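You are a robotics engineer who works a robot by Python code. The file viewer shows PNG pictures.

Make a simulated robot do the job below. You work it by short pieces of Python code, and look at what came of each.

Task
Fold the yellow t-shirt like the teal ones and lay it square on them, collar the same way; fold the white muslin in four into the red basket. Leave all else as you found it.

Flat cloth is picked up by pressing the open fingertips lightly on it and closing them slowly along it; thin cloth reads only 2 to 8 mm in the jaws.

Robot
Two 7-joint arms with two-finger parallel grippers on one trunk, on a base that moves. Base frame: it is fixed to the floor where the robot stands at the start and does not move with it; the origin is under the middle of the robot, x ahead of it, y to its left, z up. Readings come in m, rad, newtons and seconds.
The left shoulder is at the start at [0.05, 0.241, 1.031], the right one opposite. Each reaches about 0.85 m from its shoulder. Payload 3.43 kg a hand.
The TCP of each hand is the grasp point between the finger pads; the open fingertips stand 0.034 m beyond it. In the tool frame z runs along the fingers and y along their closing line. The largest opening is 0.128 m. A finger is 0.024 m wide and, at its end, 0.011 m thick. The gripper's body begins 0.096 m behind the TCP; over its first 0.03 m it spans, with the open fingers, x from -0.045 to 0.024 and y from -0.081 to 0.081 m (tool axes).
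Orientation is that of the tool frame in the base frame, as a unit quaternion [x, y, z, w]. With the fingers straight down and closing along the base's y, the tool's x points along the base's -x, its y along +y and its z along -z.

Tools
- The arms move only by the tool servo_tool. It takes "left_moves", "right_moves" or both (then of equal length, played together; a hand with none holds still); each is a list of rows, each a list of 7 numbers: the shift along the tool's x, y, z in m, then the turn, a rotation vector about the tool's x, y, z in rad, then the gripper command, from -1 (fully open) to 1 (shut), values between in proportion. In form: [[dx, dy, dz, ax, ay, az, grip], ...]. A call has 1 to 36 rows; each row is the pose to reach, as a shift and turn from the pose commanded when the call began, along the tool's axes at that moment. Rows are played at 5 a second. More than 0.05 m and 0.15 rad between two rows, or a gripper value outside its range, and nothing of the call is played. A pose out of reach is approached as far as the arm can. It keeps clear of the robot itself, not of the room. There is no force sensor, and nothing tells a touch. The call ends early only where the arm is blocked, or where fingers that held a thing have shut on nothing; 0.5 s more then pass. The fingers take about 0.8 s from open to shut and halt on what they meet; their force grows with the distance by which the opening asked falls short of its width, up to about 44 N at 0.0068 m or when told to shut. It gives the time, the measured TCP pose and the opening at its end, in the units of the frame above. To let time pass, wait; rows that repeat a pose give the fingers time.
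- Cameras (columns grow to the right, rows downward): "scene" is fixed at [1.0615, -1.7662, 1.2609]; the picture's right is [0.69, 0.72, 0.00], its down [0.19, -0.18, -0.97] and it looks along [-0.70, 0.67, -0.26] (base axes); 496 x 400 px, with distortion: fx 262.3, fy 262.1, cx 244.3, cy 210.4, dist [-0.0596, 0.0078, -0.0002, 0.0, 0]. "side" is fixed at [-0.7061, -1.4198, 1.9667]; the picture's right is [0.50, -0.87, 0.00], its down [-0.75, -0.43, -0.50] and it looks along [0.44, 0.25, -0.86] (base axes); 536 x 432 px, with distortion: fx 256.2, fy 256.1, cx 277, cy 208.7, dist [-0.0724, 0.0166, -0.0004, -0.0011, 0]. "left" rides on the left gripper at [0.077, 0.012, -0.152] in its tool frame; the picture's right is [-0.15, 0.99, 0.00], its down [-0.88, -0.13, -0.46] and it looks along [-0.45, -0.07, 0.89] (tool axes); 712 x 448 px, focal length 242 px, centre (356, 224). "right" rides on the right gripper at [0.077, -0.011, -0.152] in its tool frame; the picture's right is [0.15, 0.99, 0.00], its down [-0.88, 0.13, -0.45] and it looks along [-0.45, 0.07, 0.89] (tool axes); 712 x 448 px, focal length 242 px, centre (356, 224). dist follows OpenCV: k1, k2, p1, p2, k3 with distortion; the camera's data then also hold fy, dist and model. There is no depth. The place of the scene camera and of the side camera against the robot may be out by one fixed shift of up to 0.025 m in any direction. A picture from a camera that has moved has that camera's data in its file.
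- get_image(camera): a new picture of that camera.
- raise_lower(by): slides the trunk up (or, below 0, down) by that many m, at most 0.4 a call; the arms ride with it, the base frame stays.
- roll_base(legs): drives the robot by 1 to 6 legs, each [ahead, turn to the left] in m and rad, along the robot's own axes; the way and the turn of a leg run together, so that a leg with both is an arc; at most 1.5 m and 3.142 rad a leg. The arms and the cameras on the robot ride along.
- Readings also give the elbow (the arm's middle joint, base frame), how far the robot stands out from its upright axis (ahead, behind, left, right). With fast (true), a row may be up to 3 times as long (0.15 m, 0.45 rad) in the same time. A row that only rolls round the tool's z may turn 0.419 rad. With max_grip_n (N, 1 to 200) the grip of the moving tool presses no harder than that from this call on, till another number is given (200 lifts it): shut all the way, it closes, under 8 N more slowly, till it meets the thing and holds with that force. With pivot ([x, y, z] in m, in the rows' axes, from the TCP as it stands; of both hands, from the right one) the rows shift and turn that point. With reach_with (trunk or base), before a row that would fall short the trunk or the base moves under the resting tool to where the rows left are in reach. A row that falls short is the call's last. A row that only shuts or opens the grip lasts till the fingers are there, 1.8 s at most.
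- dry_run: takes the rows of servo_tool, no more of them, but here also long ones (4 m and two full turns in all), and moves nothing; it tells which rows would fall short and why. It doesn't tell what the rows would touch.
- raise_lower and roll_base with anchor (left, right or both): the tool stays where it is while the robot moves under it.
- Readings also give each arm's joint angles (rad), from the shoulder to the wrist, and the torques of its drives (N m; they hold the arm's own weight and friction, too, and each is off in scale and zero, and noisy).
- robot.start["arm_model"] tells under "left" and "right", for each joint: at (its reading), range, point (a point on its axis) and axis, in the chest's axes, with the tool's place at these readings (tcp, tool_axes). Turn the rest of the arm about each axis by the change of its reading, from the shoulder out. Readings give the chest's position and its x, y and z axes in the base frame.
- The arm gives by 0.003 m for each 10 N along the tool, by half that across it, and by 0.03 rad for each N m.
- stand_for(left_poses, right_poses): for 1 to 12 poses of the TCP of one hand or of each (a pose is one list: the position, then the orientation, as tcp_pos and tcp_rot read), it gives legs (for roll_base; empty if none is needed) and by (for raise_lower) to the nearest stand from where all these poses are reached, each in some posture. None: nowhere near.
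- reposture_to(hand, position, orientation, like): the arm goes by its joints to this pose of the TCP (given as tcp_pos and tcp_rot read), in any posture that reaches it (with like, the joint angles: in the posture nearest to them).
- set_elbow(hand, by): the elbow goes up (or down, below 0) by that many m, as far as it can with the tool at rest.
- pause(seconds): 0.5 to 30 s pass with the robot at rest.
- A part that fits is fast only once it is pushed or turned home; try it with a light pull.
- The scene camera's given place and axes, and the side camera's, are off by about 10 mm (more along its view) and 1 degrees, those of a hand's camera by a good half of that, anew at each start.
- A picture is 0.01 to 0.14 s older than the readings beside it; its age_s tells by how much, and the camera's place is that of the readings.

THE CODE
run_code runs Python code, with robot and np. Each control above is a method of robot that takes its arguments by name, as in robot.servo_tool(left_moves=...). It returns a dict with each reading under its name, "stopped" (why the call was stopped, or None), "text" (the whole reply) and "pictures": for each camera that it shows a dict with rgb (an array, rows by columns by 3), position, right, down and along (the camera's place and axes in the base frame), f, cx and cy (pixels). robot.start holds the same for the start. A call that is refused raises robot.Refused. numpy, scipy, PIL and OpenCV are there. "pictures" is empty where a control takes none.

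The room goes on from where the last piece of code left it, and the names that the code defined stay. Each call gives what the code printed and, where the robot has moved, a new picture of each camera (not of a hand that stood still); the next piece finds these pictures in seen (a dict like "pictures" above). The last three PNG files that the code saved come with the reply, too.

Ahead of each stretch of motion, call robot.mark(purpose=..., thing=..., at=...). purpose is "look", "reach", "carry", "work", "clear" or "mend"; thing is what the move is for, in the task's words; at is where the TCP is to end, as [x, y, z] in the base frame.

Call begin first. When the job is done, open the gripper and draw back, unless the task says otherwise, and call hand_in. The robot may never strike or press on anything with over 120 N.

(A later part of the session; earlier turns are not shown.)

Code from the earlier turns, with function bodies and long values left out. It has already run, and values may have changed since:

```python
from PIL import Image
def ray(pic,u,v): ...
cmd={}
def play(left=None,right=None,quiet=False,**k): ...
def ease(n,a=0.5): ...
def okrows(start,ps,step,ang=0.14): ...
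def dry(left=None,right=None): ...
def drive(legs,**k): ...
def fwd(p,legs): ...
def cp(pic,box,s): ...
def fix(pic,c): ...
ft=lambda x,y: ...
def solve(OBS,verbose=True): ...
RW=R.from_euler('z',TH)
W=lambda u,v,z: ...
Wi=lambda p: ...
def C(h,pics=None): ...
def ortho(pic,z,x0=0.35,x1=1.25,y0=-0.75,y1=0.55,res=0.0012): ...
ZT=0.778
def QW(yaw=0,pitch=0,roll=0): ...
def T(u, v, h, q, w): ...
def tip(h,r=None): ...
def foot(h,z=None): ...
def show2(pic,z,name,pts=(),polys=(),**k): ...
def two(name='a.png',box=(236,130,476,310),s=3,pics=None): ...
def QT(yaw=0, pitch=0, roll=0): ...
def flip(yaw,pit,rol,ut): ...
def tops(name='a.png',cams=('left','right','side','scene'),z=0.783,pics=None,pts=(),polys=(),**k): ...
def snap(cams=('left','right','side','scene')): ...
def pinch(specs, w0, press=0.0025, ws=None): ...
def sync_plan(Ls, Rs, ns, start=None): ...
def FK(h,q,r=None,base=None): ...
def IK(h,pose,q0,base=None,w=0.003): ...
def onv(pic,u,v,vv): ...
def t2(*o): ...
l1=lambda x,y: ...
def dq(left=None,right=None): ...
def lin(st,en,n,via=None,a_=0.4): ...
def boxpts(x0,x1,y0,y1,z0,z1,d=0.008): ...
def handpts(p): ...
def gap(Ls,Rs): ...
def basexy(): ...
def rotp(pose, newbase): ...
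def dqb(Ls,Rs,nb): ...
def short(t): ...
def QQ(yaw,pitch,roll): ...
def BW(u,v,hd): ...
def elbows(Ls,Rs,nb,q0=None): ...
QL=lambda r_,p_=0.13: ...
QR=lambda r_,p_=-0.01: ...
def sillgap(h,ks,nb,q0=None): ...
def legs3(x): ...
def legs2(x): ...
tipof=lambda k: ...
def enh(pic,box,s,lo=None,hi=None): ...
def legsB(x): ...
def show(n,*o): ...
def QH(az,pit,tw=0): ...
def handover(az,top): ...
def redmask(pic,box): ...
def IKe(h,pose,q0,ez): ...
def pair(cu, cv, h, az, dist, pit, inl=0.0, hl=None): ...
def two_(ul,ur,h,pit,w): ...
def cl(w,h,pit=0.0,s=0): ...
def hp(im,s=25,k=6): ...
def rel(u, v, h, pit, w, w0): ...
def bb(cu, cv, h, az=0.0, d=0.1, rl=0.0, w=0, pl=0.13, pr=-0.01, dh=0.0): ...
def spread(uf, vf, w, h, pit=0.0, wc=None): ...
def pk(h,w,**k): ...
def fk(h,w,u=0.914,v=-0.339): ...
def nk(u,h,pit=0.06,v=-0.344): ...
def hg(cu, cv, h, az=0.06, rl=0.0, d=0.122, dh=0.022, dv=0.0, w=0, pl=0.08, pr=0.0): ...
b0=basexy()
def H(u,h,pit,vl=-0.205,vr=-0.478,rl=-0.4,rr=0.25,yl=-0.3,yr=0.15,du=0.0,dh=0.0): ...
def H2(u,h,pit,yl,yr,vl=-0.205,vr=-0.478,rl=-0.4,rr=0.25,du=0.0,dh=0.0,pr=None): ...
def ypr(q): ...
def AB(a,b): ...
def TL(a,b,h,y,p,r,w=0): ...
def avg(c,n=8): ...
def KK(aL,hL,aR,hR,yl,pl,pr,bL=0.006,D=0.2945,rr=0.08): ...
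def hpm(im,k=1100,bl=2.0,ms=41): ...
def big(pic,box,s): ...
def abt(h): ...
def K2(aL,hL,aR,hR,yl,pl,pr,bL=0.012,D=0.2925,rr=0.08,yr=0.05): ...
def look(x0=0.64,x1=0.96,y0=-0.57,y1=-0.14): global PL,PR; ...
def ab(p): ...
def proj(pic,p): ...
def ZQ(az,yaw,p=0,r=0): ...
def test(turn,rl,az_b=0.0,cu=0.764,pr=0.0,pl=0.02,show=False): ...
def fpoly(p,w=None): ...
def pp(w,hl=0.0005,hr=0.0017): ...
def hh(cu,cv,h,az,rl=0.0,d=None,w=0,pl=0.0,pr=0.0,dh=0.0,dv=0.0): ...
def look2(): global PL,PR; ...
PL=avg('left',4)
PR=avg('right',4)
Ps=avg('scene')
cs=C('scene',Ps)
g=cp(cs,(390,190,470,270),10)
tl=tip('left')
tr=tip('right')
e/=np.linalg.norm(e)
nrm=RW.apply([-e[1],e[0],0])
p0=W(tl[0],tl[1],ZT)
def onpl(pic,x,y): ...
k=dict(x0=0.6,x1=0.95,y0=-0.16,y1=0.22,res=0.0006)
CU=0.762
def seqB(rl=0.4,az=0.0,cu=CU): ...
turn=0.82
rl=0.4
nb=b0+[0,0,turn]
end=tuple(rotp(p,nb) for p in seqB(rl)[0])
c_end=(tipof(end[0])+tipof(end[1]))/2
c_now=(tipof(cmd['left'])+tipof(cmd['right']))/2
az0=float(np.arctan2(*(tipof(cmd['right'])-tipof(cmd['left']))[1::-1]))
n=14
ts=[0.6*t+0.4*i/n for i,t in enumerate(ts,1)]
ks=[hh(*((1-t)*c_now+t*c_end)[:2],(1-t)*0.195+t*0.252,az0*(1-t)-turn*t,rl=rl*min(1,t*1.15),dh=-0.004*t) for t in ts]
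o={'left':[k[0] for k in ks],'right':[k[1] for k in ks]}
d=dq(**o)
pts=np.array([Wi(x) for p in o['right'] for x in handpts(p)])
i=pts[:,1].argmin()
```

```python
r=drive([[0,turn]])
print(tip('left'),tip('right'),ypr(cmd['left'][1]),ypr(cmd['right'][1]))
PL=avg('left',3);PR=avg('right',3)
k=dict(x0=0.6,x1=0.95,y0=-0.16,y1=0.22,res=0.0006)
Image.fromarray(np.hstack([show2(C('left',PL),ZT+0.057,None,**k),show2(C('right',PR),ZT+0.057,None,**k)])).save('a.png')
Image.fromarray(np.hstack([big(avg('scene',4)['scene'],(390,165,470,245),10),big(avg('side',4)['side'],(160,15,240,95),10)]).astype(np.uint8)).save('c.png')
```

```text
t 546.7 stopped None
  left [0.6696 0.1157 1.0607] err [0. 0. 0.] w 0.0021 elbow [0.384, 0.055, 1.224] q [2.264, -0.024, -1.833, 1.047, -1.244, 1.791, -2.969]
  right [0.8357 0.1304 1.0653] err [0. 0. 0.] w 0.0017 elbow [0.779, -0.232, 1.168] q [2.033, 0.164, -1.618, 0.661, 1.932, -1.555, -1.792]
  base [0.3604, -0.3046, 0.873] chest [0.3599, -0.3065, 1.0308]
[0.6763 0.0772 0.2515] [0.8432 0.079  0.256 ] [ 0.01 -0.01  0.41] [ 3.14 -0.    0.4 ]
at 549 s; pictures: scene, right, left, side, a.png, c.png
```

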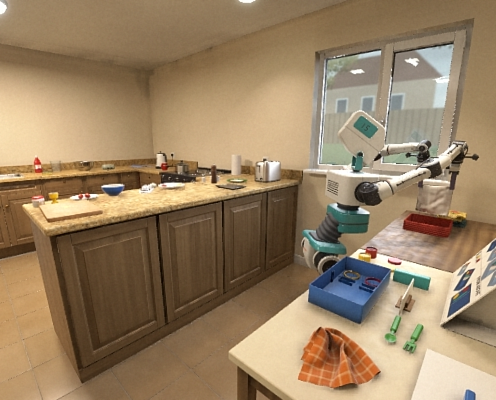

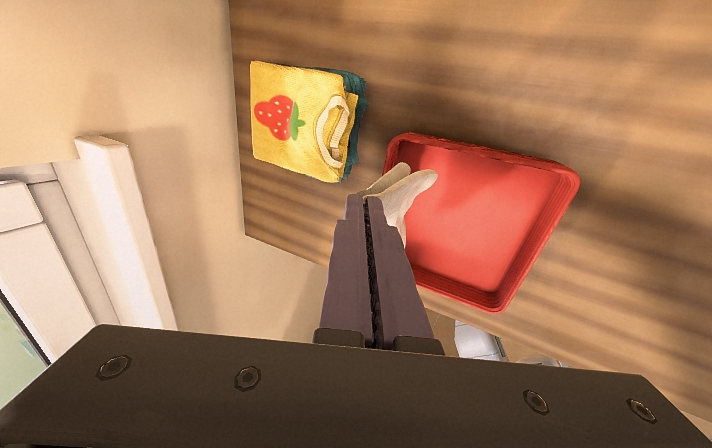

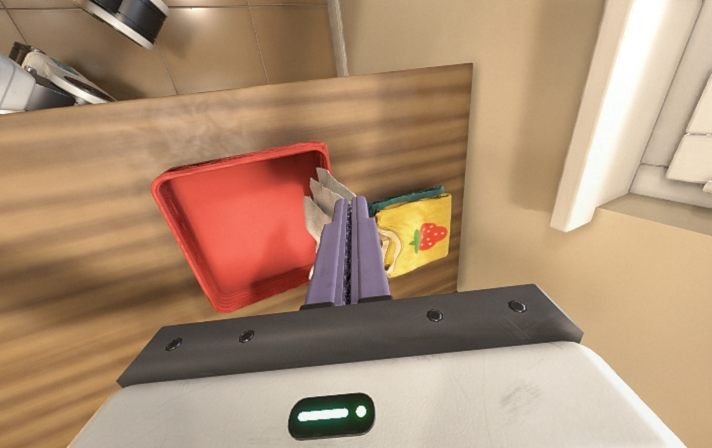

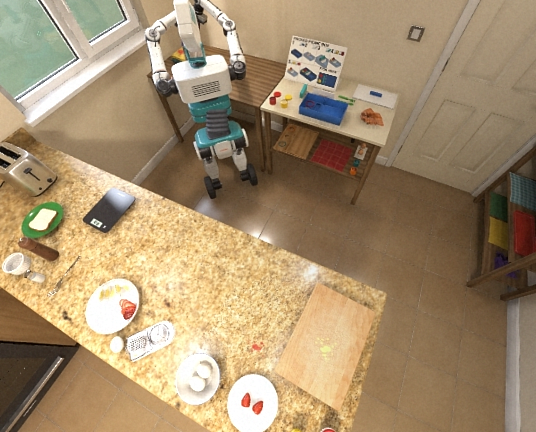

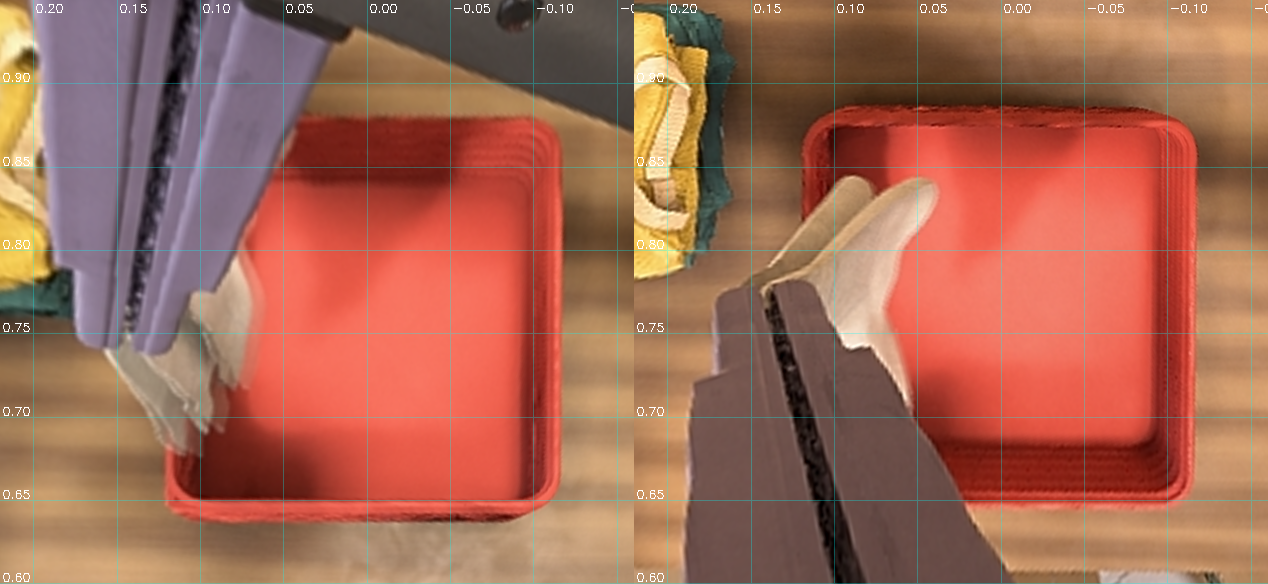

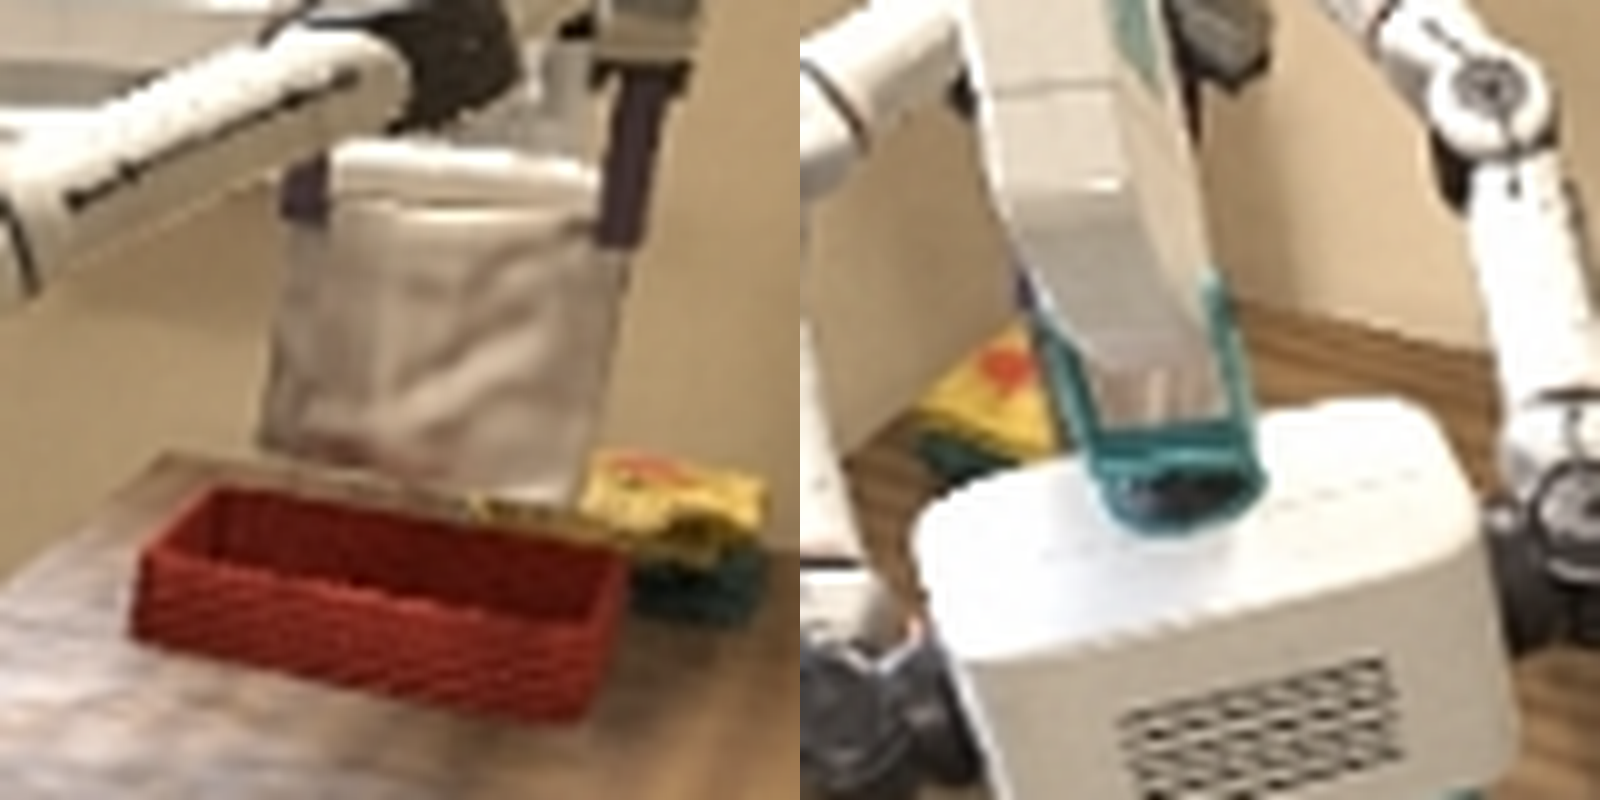

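```python
Ps=avg('scene',4);cs=C('scene',Ps);g=cp(cs,(390,165,470,245),10)
tl=tip('left');tr=tip('right');e=(tr-tl)[:2];e/=np.linalg.norm(e);nrm=RW.apply([-e[1],e[0],0]);p0=W(tl[0],tl[1],ZT)
for n,px in (('tipL',(303,218)),('tipR',(622,246)),('botL',(262,442)),('botR',(570,503))): print(n,onpl(*g(*px)))
for rl in (0.4,0.45,0.5):
    ks=[hh(0.763,0.076,0.222,0.0,rl=rl,dh=-0.004),hh(0.763,0.085,0.197,0.0,rl=rl,dh=-0.004),hh(0.763,0.12,0.182,0.0,rl=rl,dh=-0.004),hh(0.763,0.122,0.169,0.0,rl=rl,dh=-0.004)]
    o=sync_plan([k[0] for k in ks],[k[1] for k in ks],[2,2,3,2])
    d=dq(**o);print(rl,d[:200])
    if 'every row' in d: break
```

```text
tipL [0.0001 0.2474]
tipR [0.1695 0.2501]
botL [-0.0023  0.1003]
botR [0.1683 0.0904]
0.4 every row is in reach
at 549 s; pictures: scene, side
```

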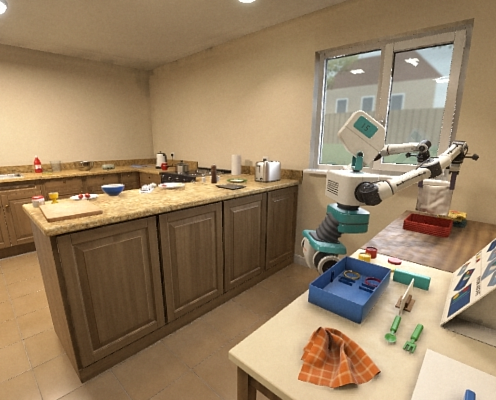

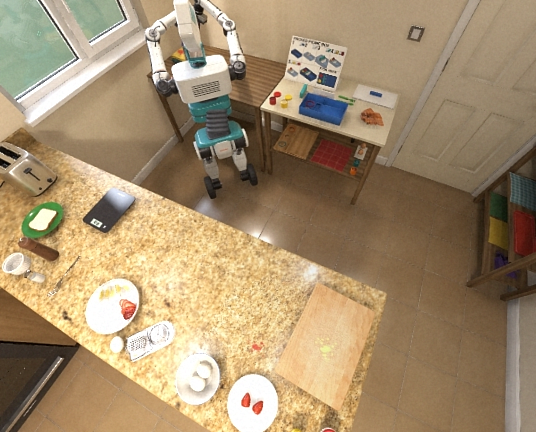

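```python
rl=0.4
ks=[hh(0.763,0.076,0.215,0.0,rl=rl,dh=-0.005),hh(0.763,0.082,0.187,0.0,rl=rl,dh=-0.006),hh(0.763,0.115,0.172,0.0,rl=rl,dh=-0.007),hh(0.763,0.119,0.163,0.0,rl=rl,dh=-0.008)]
o=sync_plan([k[0] for k in ks],[k[1] for k in ks],[3,2,3,2])
d=dq(**o);print(d);assert 'every row' in d
robot.mark(purpose="carry",thing="white muslin",at=[float(x) for x in seqB(rl)[-1][0][0]])
r=play(**o)
def look3(z=0.008):
    global PL,PR
    PL=avg('left',3);PR=avg('right',3)
    k=dict(x0=0.62,x1=0.91,y0=-0.14,y1=0.16,res=0.0004)
    Image.fromarray(np.hstack([show2(C('left',PL),ZT+z,None,**k),show2(C('right',PR),ZT+z,None,**k)])).save('a.png')
    Image.fromarray(np.hstack([big(PL['left'],(180,100,420,330),3),big(PR['right'],(320,100,560,330),3)]).astype(np.uint8)).save('b.png')
    Image.fromarray(big(avg('scene',4)['scene'],(395,175,470,245),10).astype(np.uint8)).save('c.png')
look3()
```

```text
every row is in reach
t 551.9 stopped None
  left [0.6698 0.1585 0.9728] err [0.0006 0.0008 0.0005] w 0.0021 elbow [0.377, 0.095, 1.188] q [2.122, 0.075, -1.901, 1.196, -1.349, 1.627, -2.92]
  right [0.8363 0.1711 0.9801] err [ 0.0003  0.0005 -0.0002] w 0.0017 elbow [0.776, -0.204, 1.123] q [1.874, 0.101, -1.611, 0.623, 1.848, -1.419, -1.794]
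  base [0.3604, -0.3046, 0.873] chest [0.36, -0.3066, 1.0308]
at 552 s; pictures: scene, right, left, side, a.png, b.png, c.png
```

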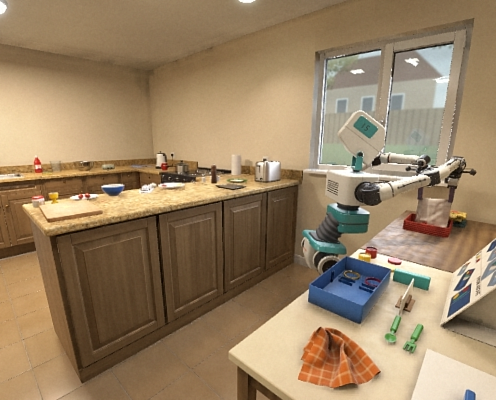

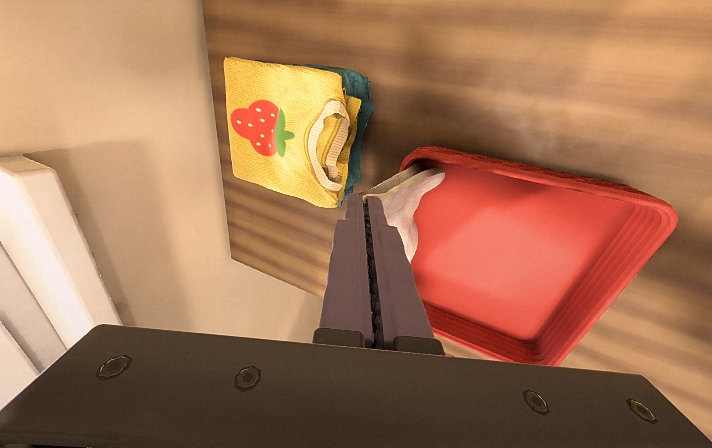

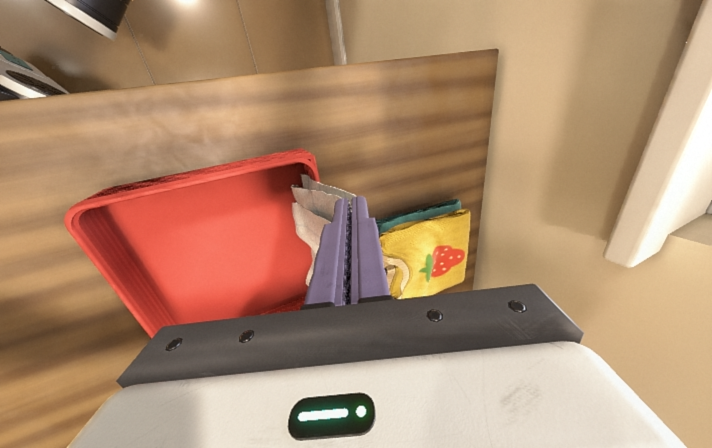

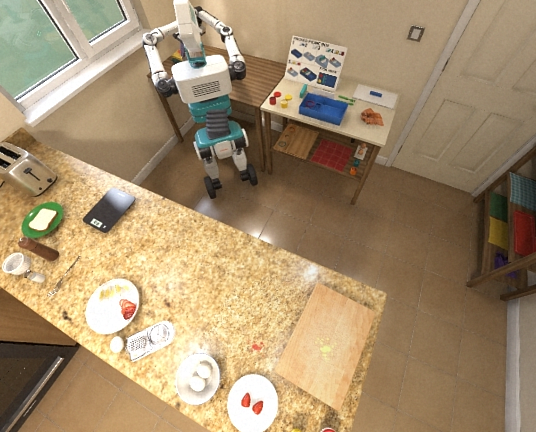

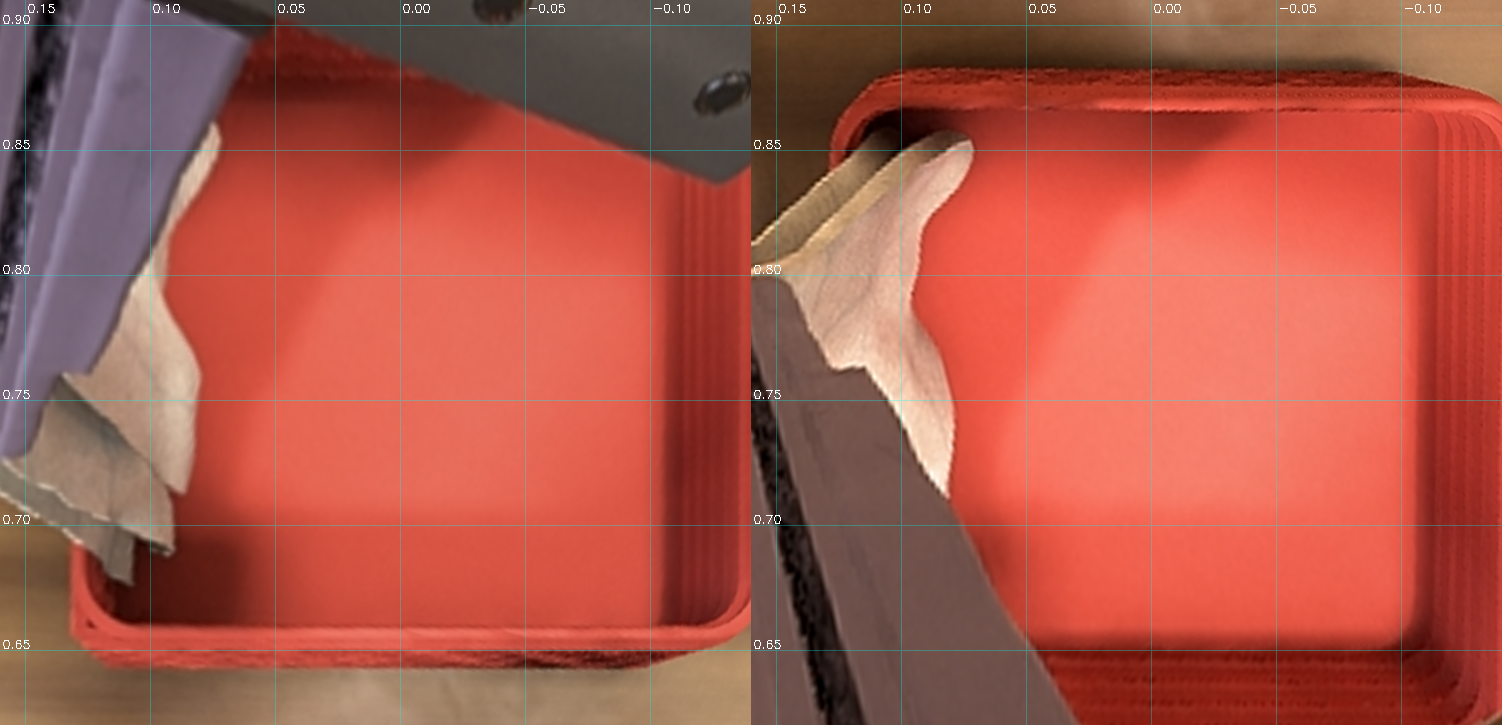

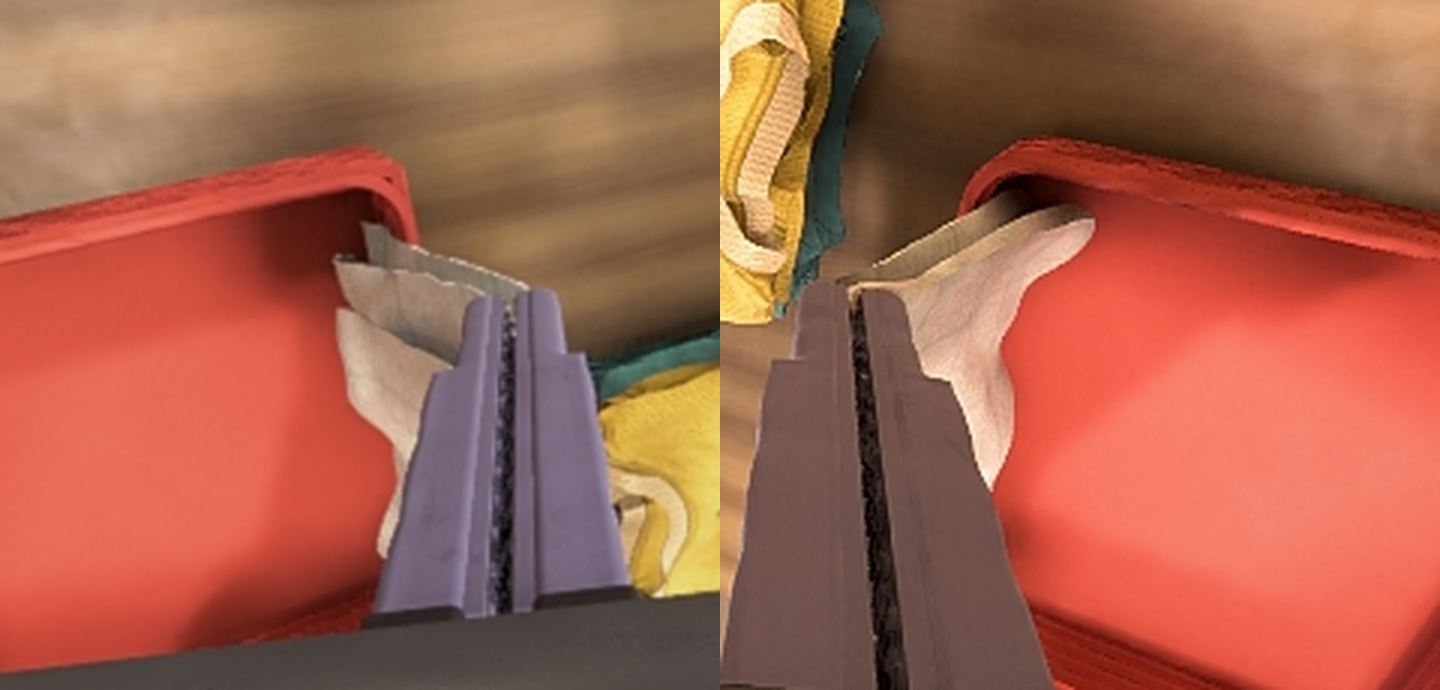

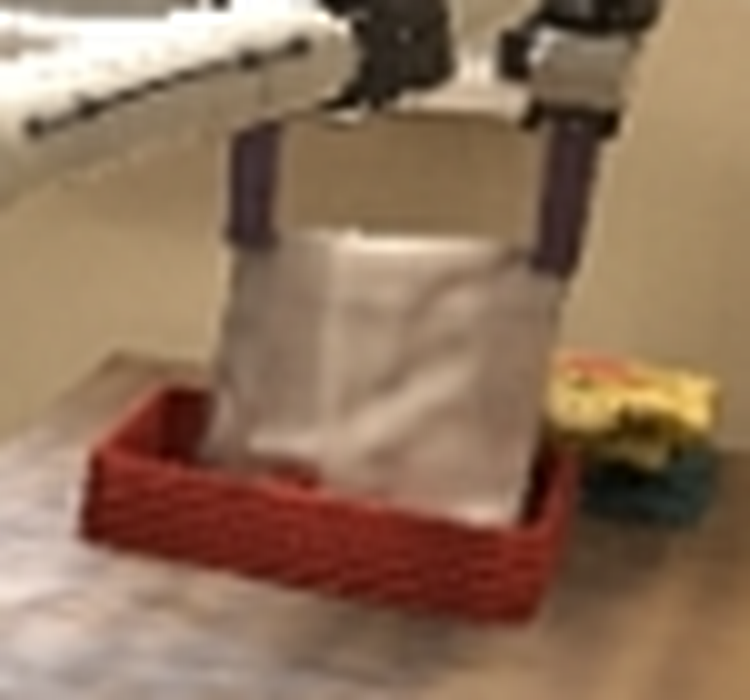

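```python
ks=[hh(0.763,0.116,0.155,0.0,rl=0.4,dh=-0.008),hh(0.763,0.09,0.153,0.0,rl=0.4,dh=-0.008),hh(0.763,0.06,0.145,0.0,rl=0.4,dh=-0.008),hh(0.763,0.03,0.123,0.0,rl=0.42,dh=-0.007,dv=-0.002),hh(0.763,-0.005,0.089,0.0,rl=0.45,dh=-0.005,dv=-0.004)]
o=sync_plan([k[0] for k in ks],[k[1] for k in ks],[2,2,2,2,3])
d=dq(**o);print(d);assert 'every row' in d
r=play(**o)
look3()
```

```text
every row is in reach
t 554.8 stopped None
  left [0.6796 0.0333 0.8979] err [0.0008 0.0008 0.0003] w 0.0021 elbow [0.422, 0.056, 1.179] q [2.098, -0.117, -1.908, 1.421, -1.34, 1.557, -2.519]
  right [0.8467 0.042  0.9022] err [ 0.0007  0.0006 -0.0004] w 0.0017 elbow [0.873, -0.359, 1.097] q [1.852, 0.703, -1.714, 1.543, 1.756, -1.169, -1.501]
  base [0.3604, -0.3046, 0.873] chest [0.36, -0.3066, 1.0308]
at 555 s; pictures: scene, right, left, side, a.png, b.png, c.png
```

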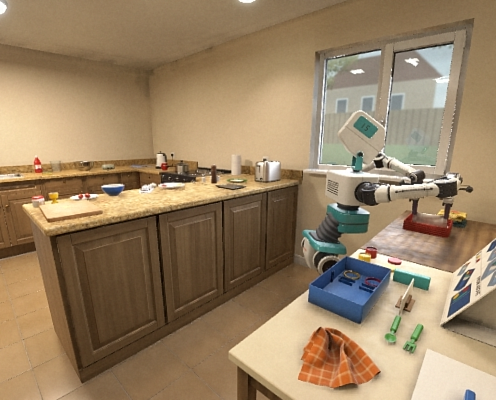

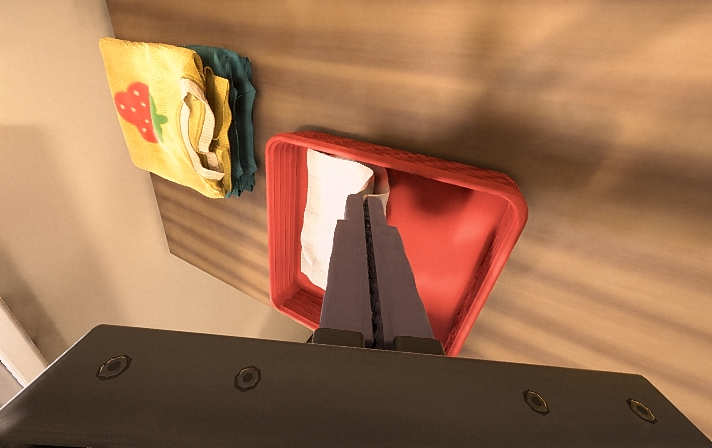

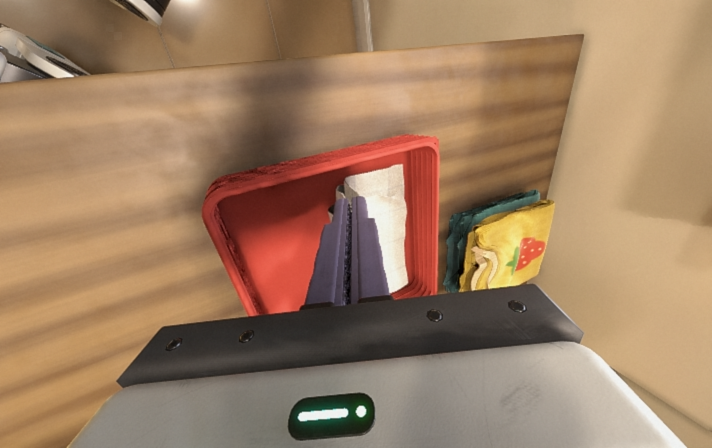

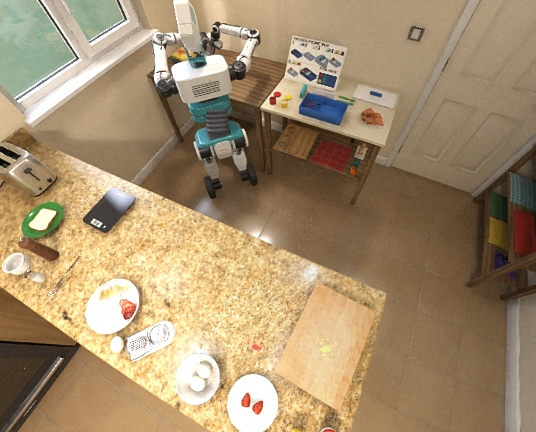

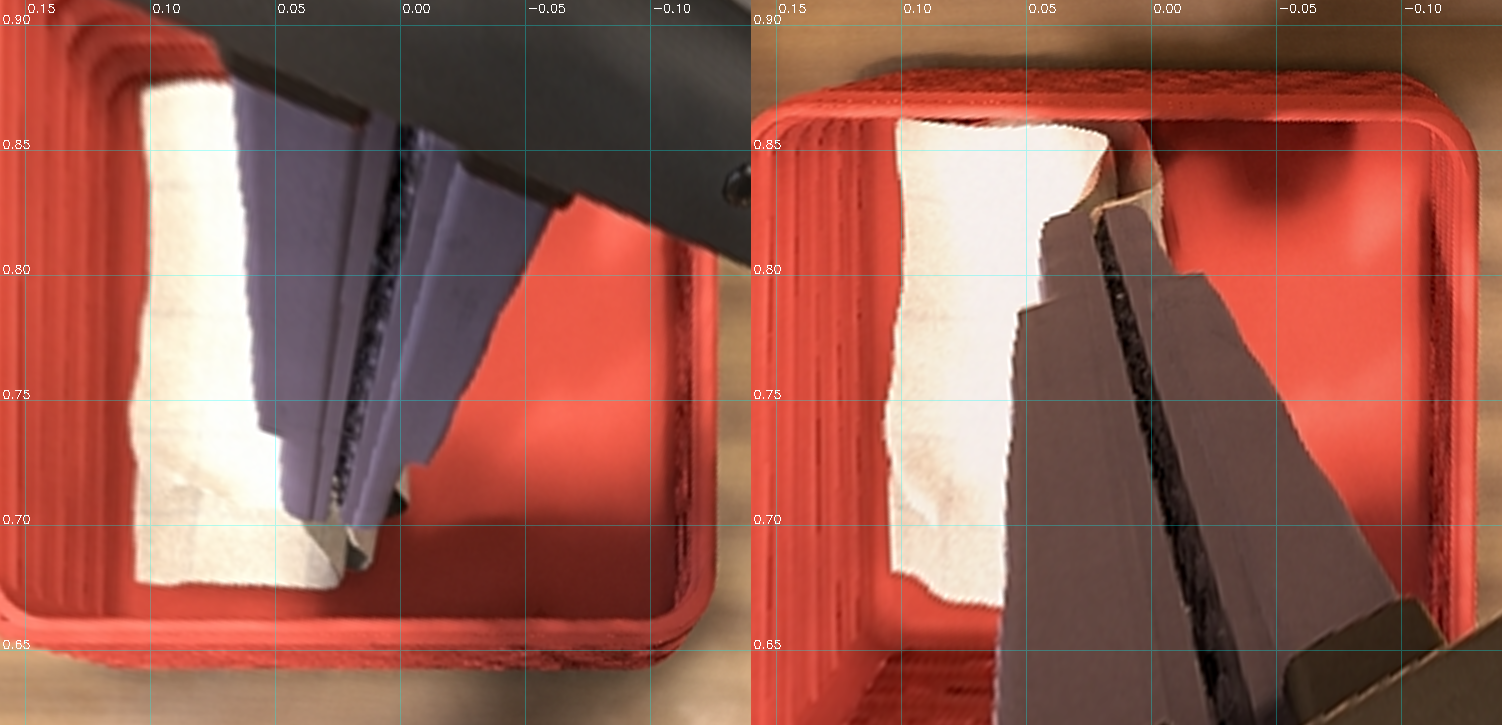

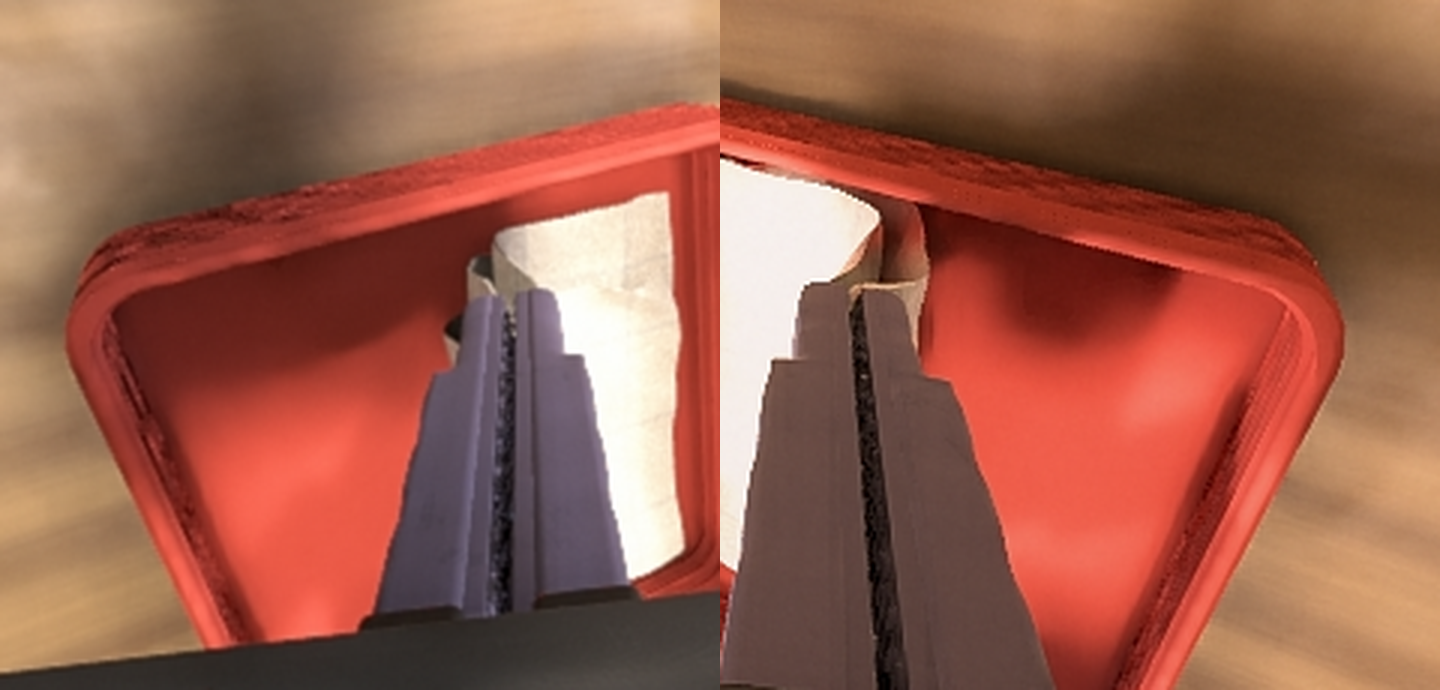

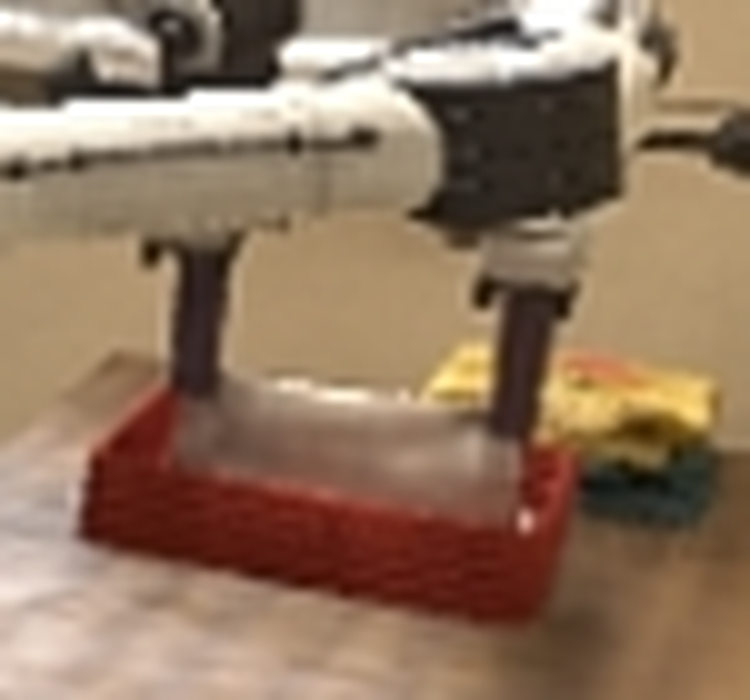

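```python
ks=[hh(0.762,-0.034,0.06,0.0,rl=0.43,dh=-0.004,dv=-0.006),hh(0.761,-0.057,0.033,0.0,rl=0.38,dh=-0.003,dv=-0.008)]
o=sync_plan([k[0] for k in ks],[k[1] for k in ks],[3,4])
d=dq(**o);print(d);assert 'every row' in d
def rimgap(p):
    q=np.array([Wi(x) for x in handpts(p)]);q=q[q[:,2]<ZT+0.062]
    return np.round([q[:,0].min()-0.650,0.874-q[:,0].max(),q[:,1].min()+0.112],3) if len(q) else None
print(rimgap(o['left'][-1]),rimgap(o['right'][-1]))
r=play(**o)
look3()
```

```text
every row is in reach
[0.015 0.185 0.026] [0.182 0.017 0.018]
t 556.8 stopped None
  left [ 0.6811 -0.0171  0.843 ] err [0.0004 0.0002 0.0004] w 0.0021 elbow [0.444, 0.047, 1.153] q [2.012, -0.192, -1.915, 1.461, -1.354, 1.484, -2.384]
  right [ 0.8486 -0.012   0.8459] err [0.0005 0.0004 0.0003] w 0.0017 elbow [0.882, -0.399, 1.08] q [1.813, 0.84, -1.791, 1.717, 1.693, -1.131, -1.473]
  base [0.3604, -0.3046, 0.873] chest [0.3599, -0.3065, 1.0309]
at 557 s; pictures: scene, right, left, side, a.png, b.png, c.png
```

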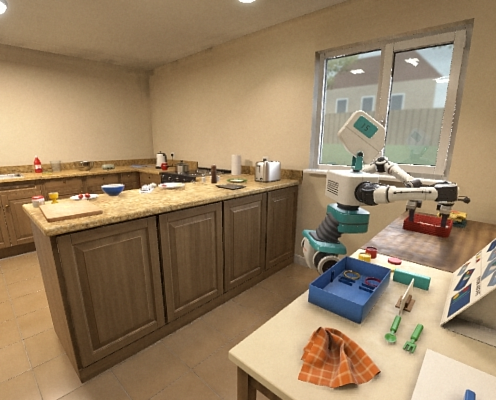

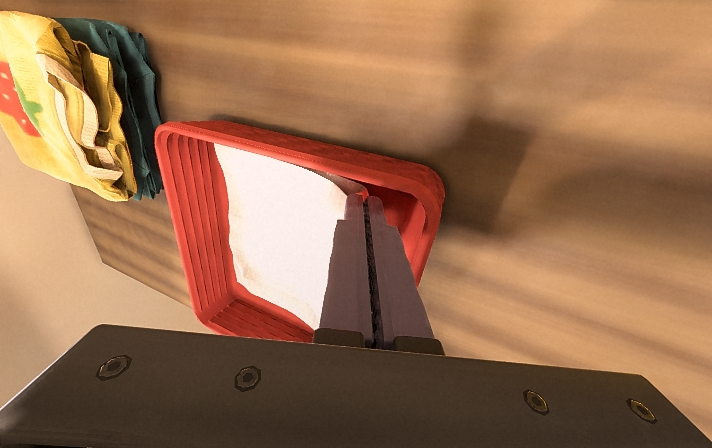

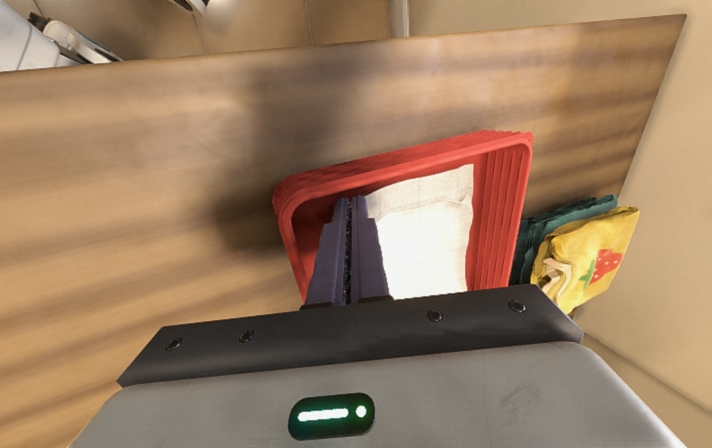

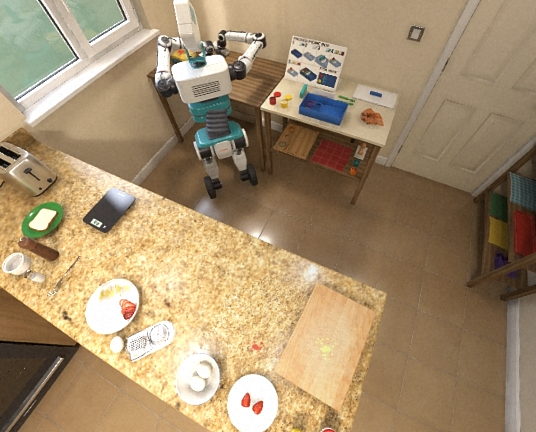

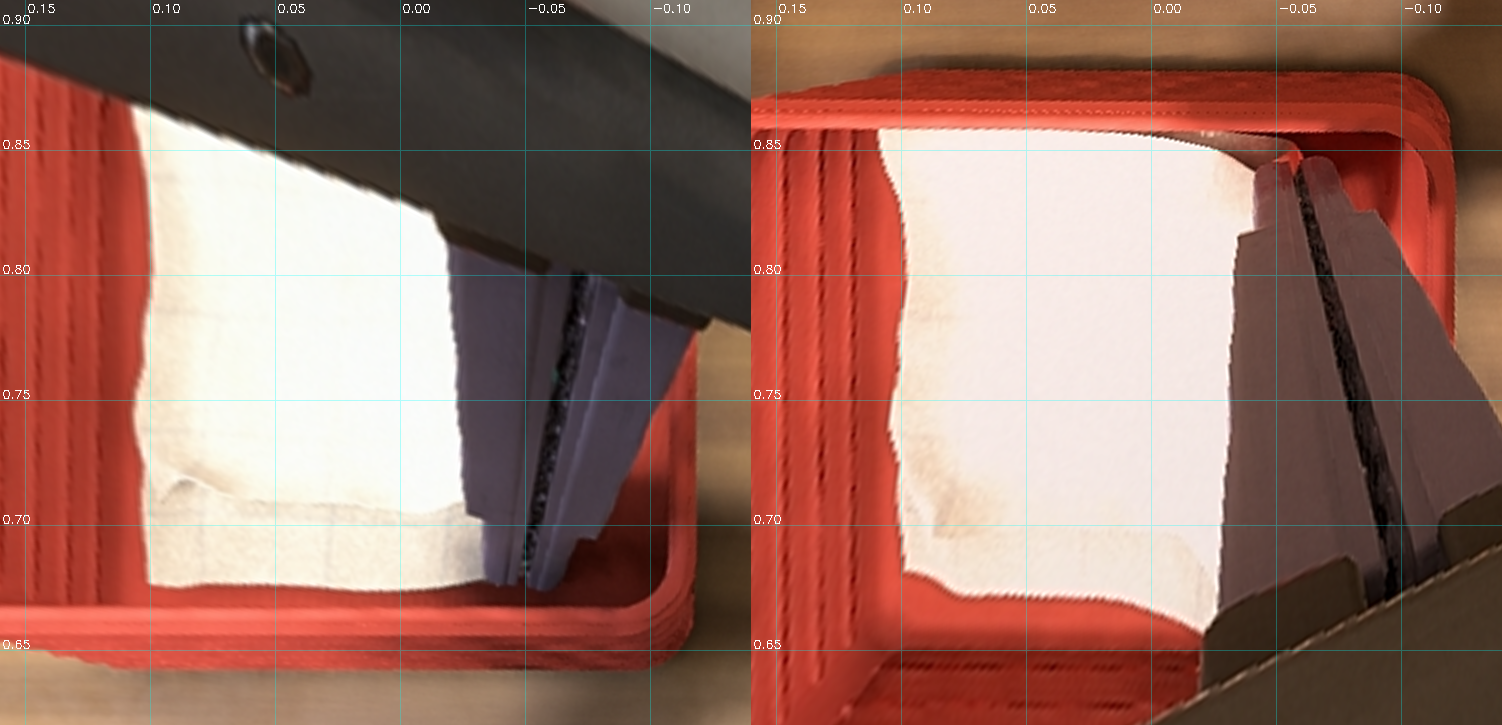

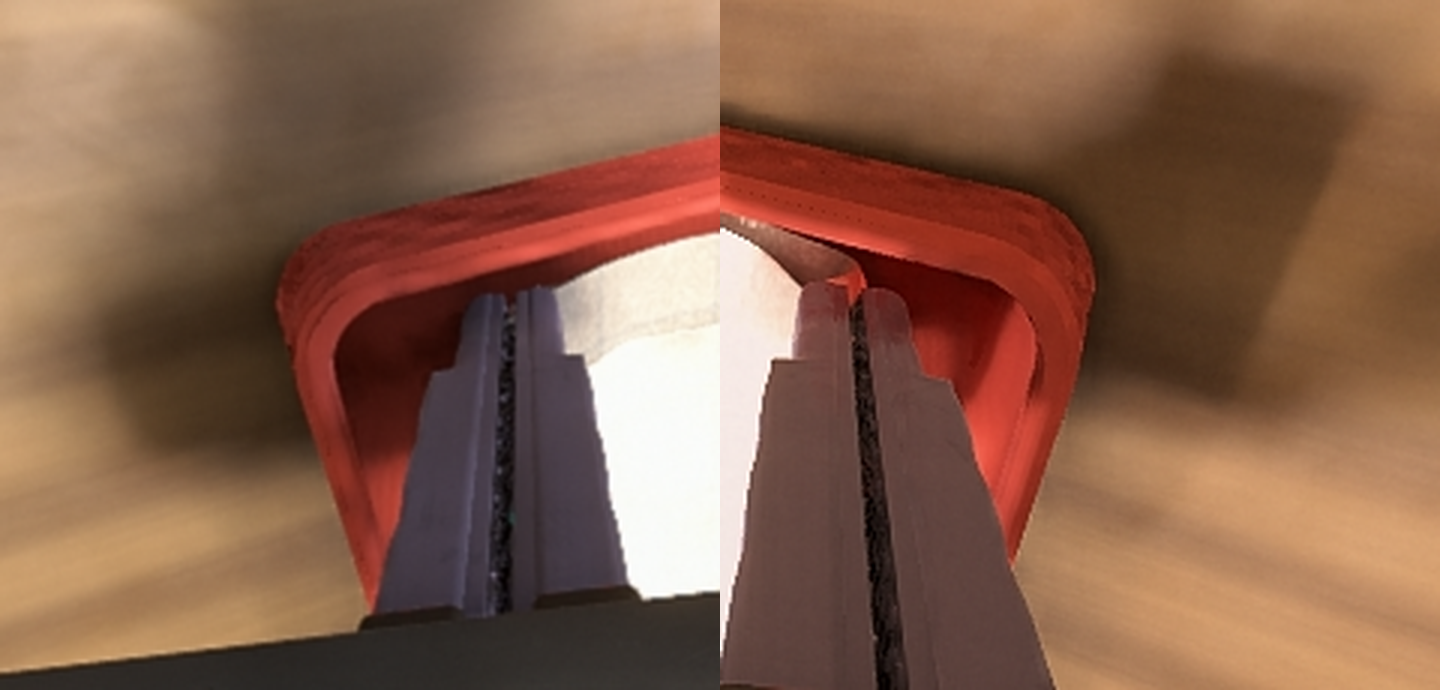

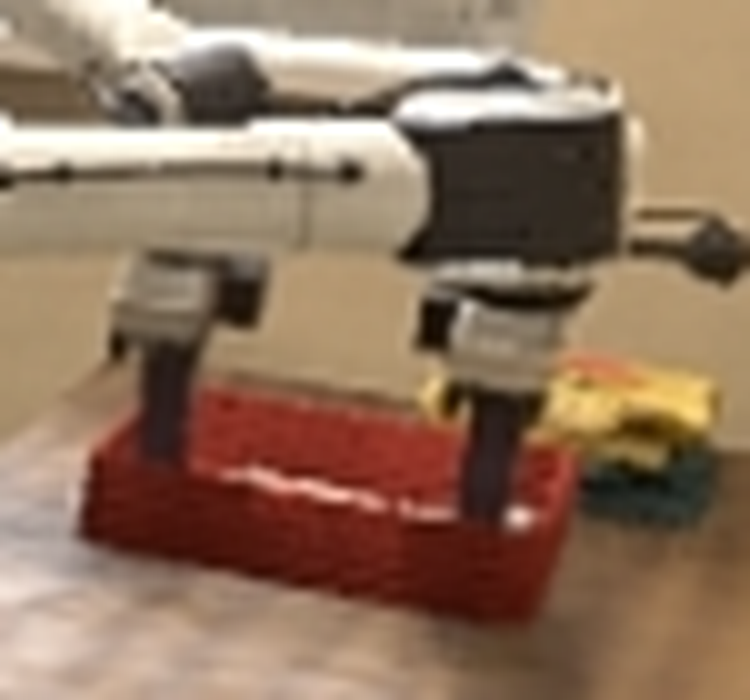

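```python
ks=[hh(0.761,-0.061,0.030,0.0,rl=0.38,dh=-0.003,dv=-0.006,w=0.008),hh(0.761,-0.062,0.030,0.0,rl=0.38,dh=-0.003,dv=-0.005,w=0.018),hh(0.761,-0.072,0.062,0.0,rl=0.38,dh=-0.003,dv=-0.003,w=0.018),hh(0.761,-0.10,0.13,0.0,rl=0.3,w=0.03,d=0.18),hh(0.761,-0.12,0.17,0.0,rl=0.25,w=0.06,d=0.20)]
o=sync_plan([k[0] for k in ks],[k[1] for k in ks],[2,3,3,3,3])
d=dq(**o);print(d);assert 'every row' in d
gs=[rimgap(p) for p in o['right']+o['left']];gs=np.array([g_ for g_ in gs if g_ is not None]);print(gs.min(0))
assert gs.min()>0.004
robot.mark(purpose="clear",thing="white muslin",at=[float(x) for x in ks[-1][0][0]])
r=play(**o)
look3(0.012)
Image.fromarray(np.hstack([big(PL['left'],(330,80,600,320),3),big(PR['right'],(120,60,390,300),3)]).astype(np.uint8)).save('b.png')
```

```text
every row is in reach
[0.015 0.017 0.005]
t 560.1 stopped None
  left [ 0.6694 -0.0765  0.9815] err [0.0005 0.0007 0.0006] w 0.06 elbow [0.421, 0.028, 1.208] q [2.203, -0.171, -1.644, 1.361, -1.119, 1.698, -2.452]
  right [ 0.8689 -0.0613  0.9819] err [0.0006 0.0005 0.001 ] w 0.0599 elbow [0.8699, -0.41, 1.132] q [2.049, 0.833, -1.682, 1.564, 1.901, -1.562, -1.585]
  base [0.3604, -0.3046, 0.873] chest [0.3601, -0.3066, 1.031]
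at 560 s; pictures: scene, right, left, side, a.png, c.png, b.png
```

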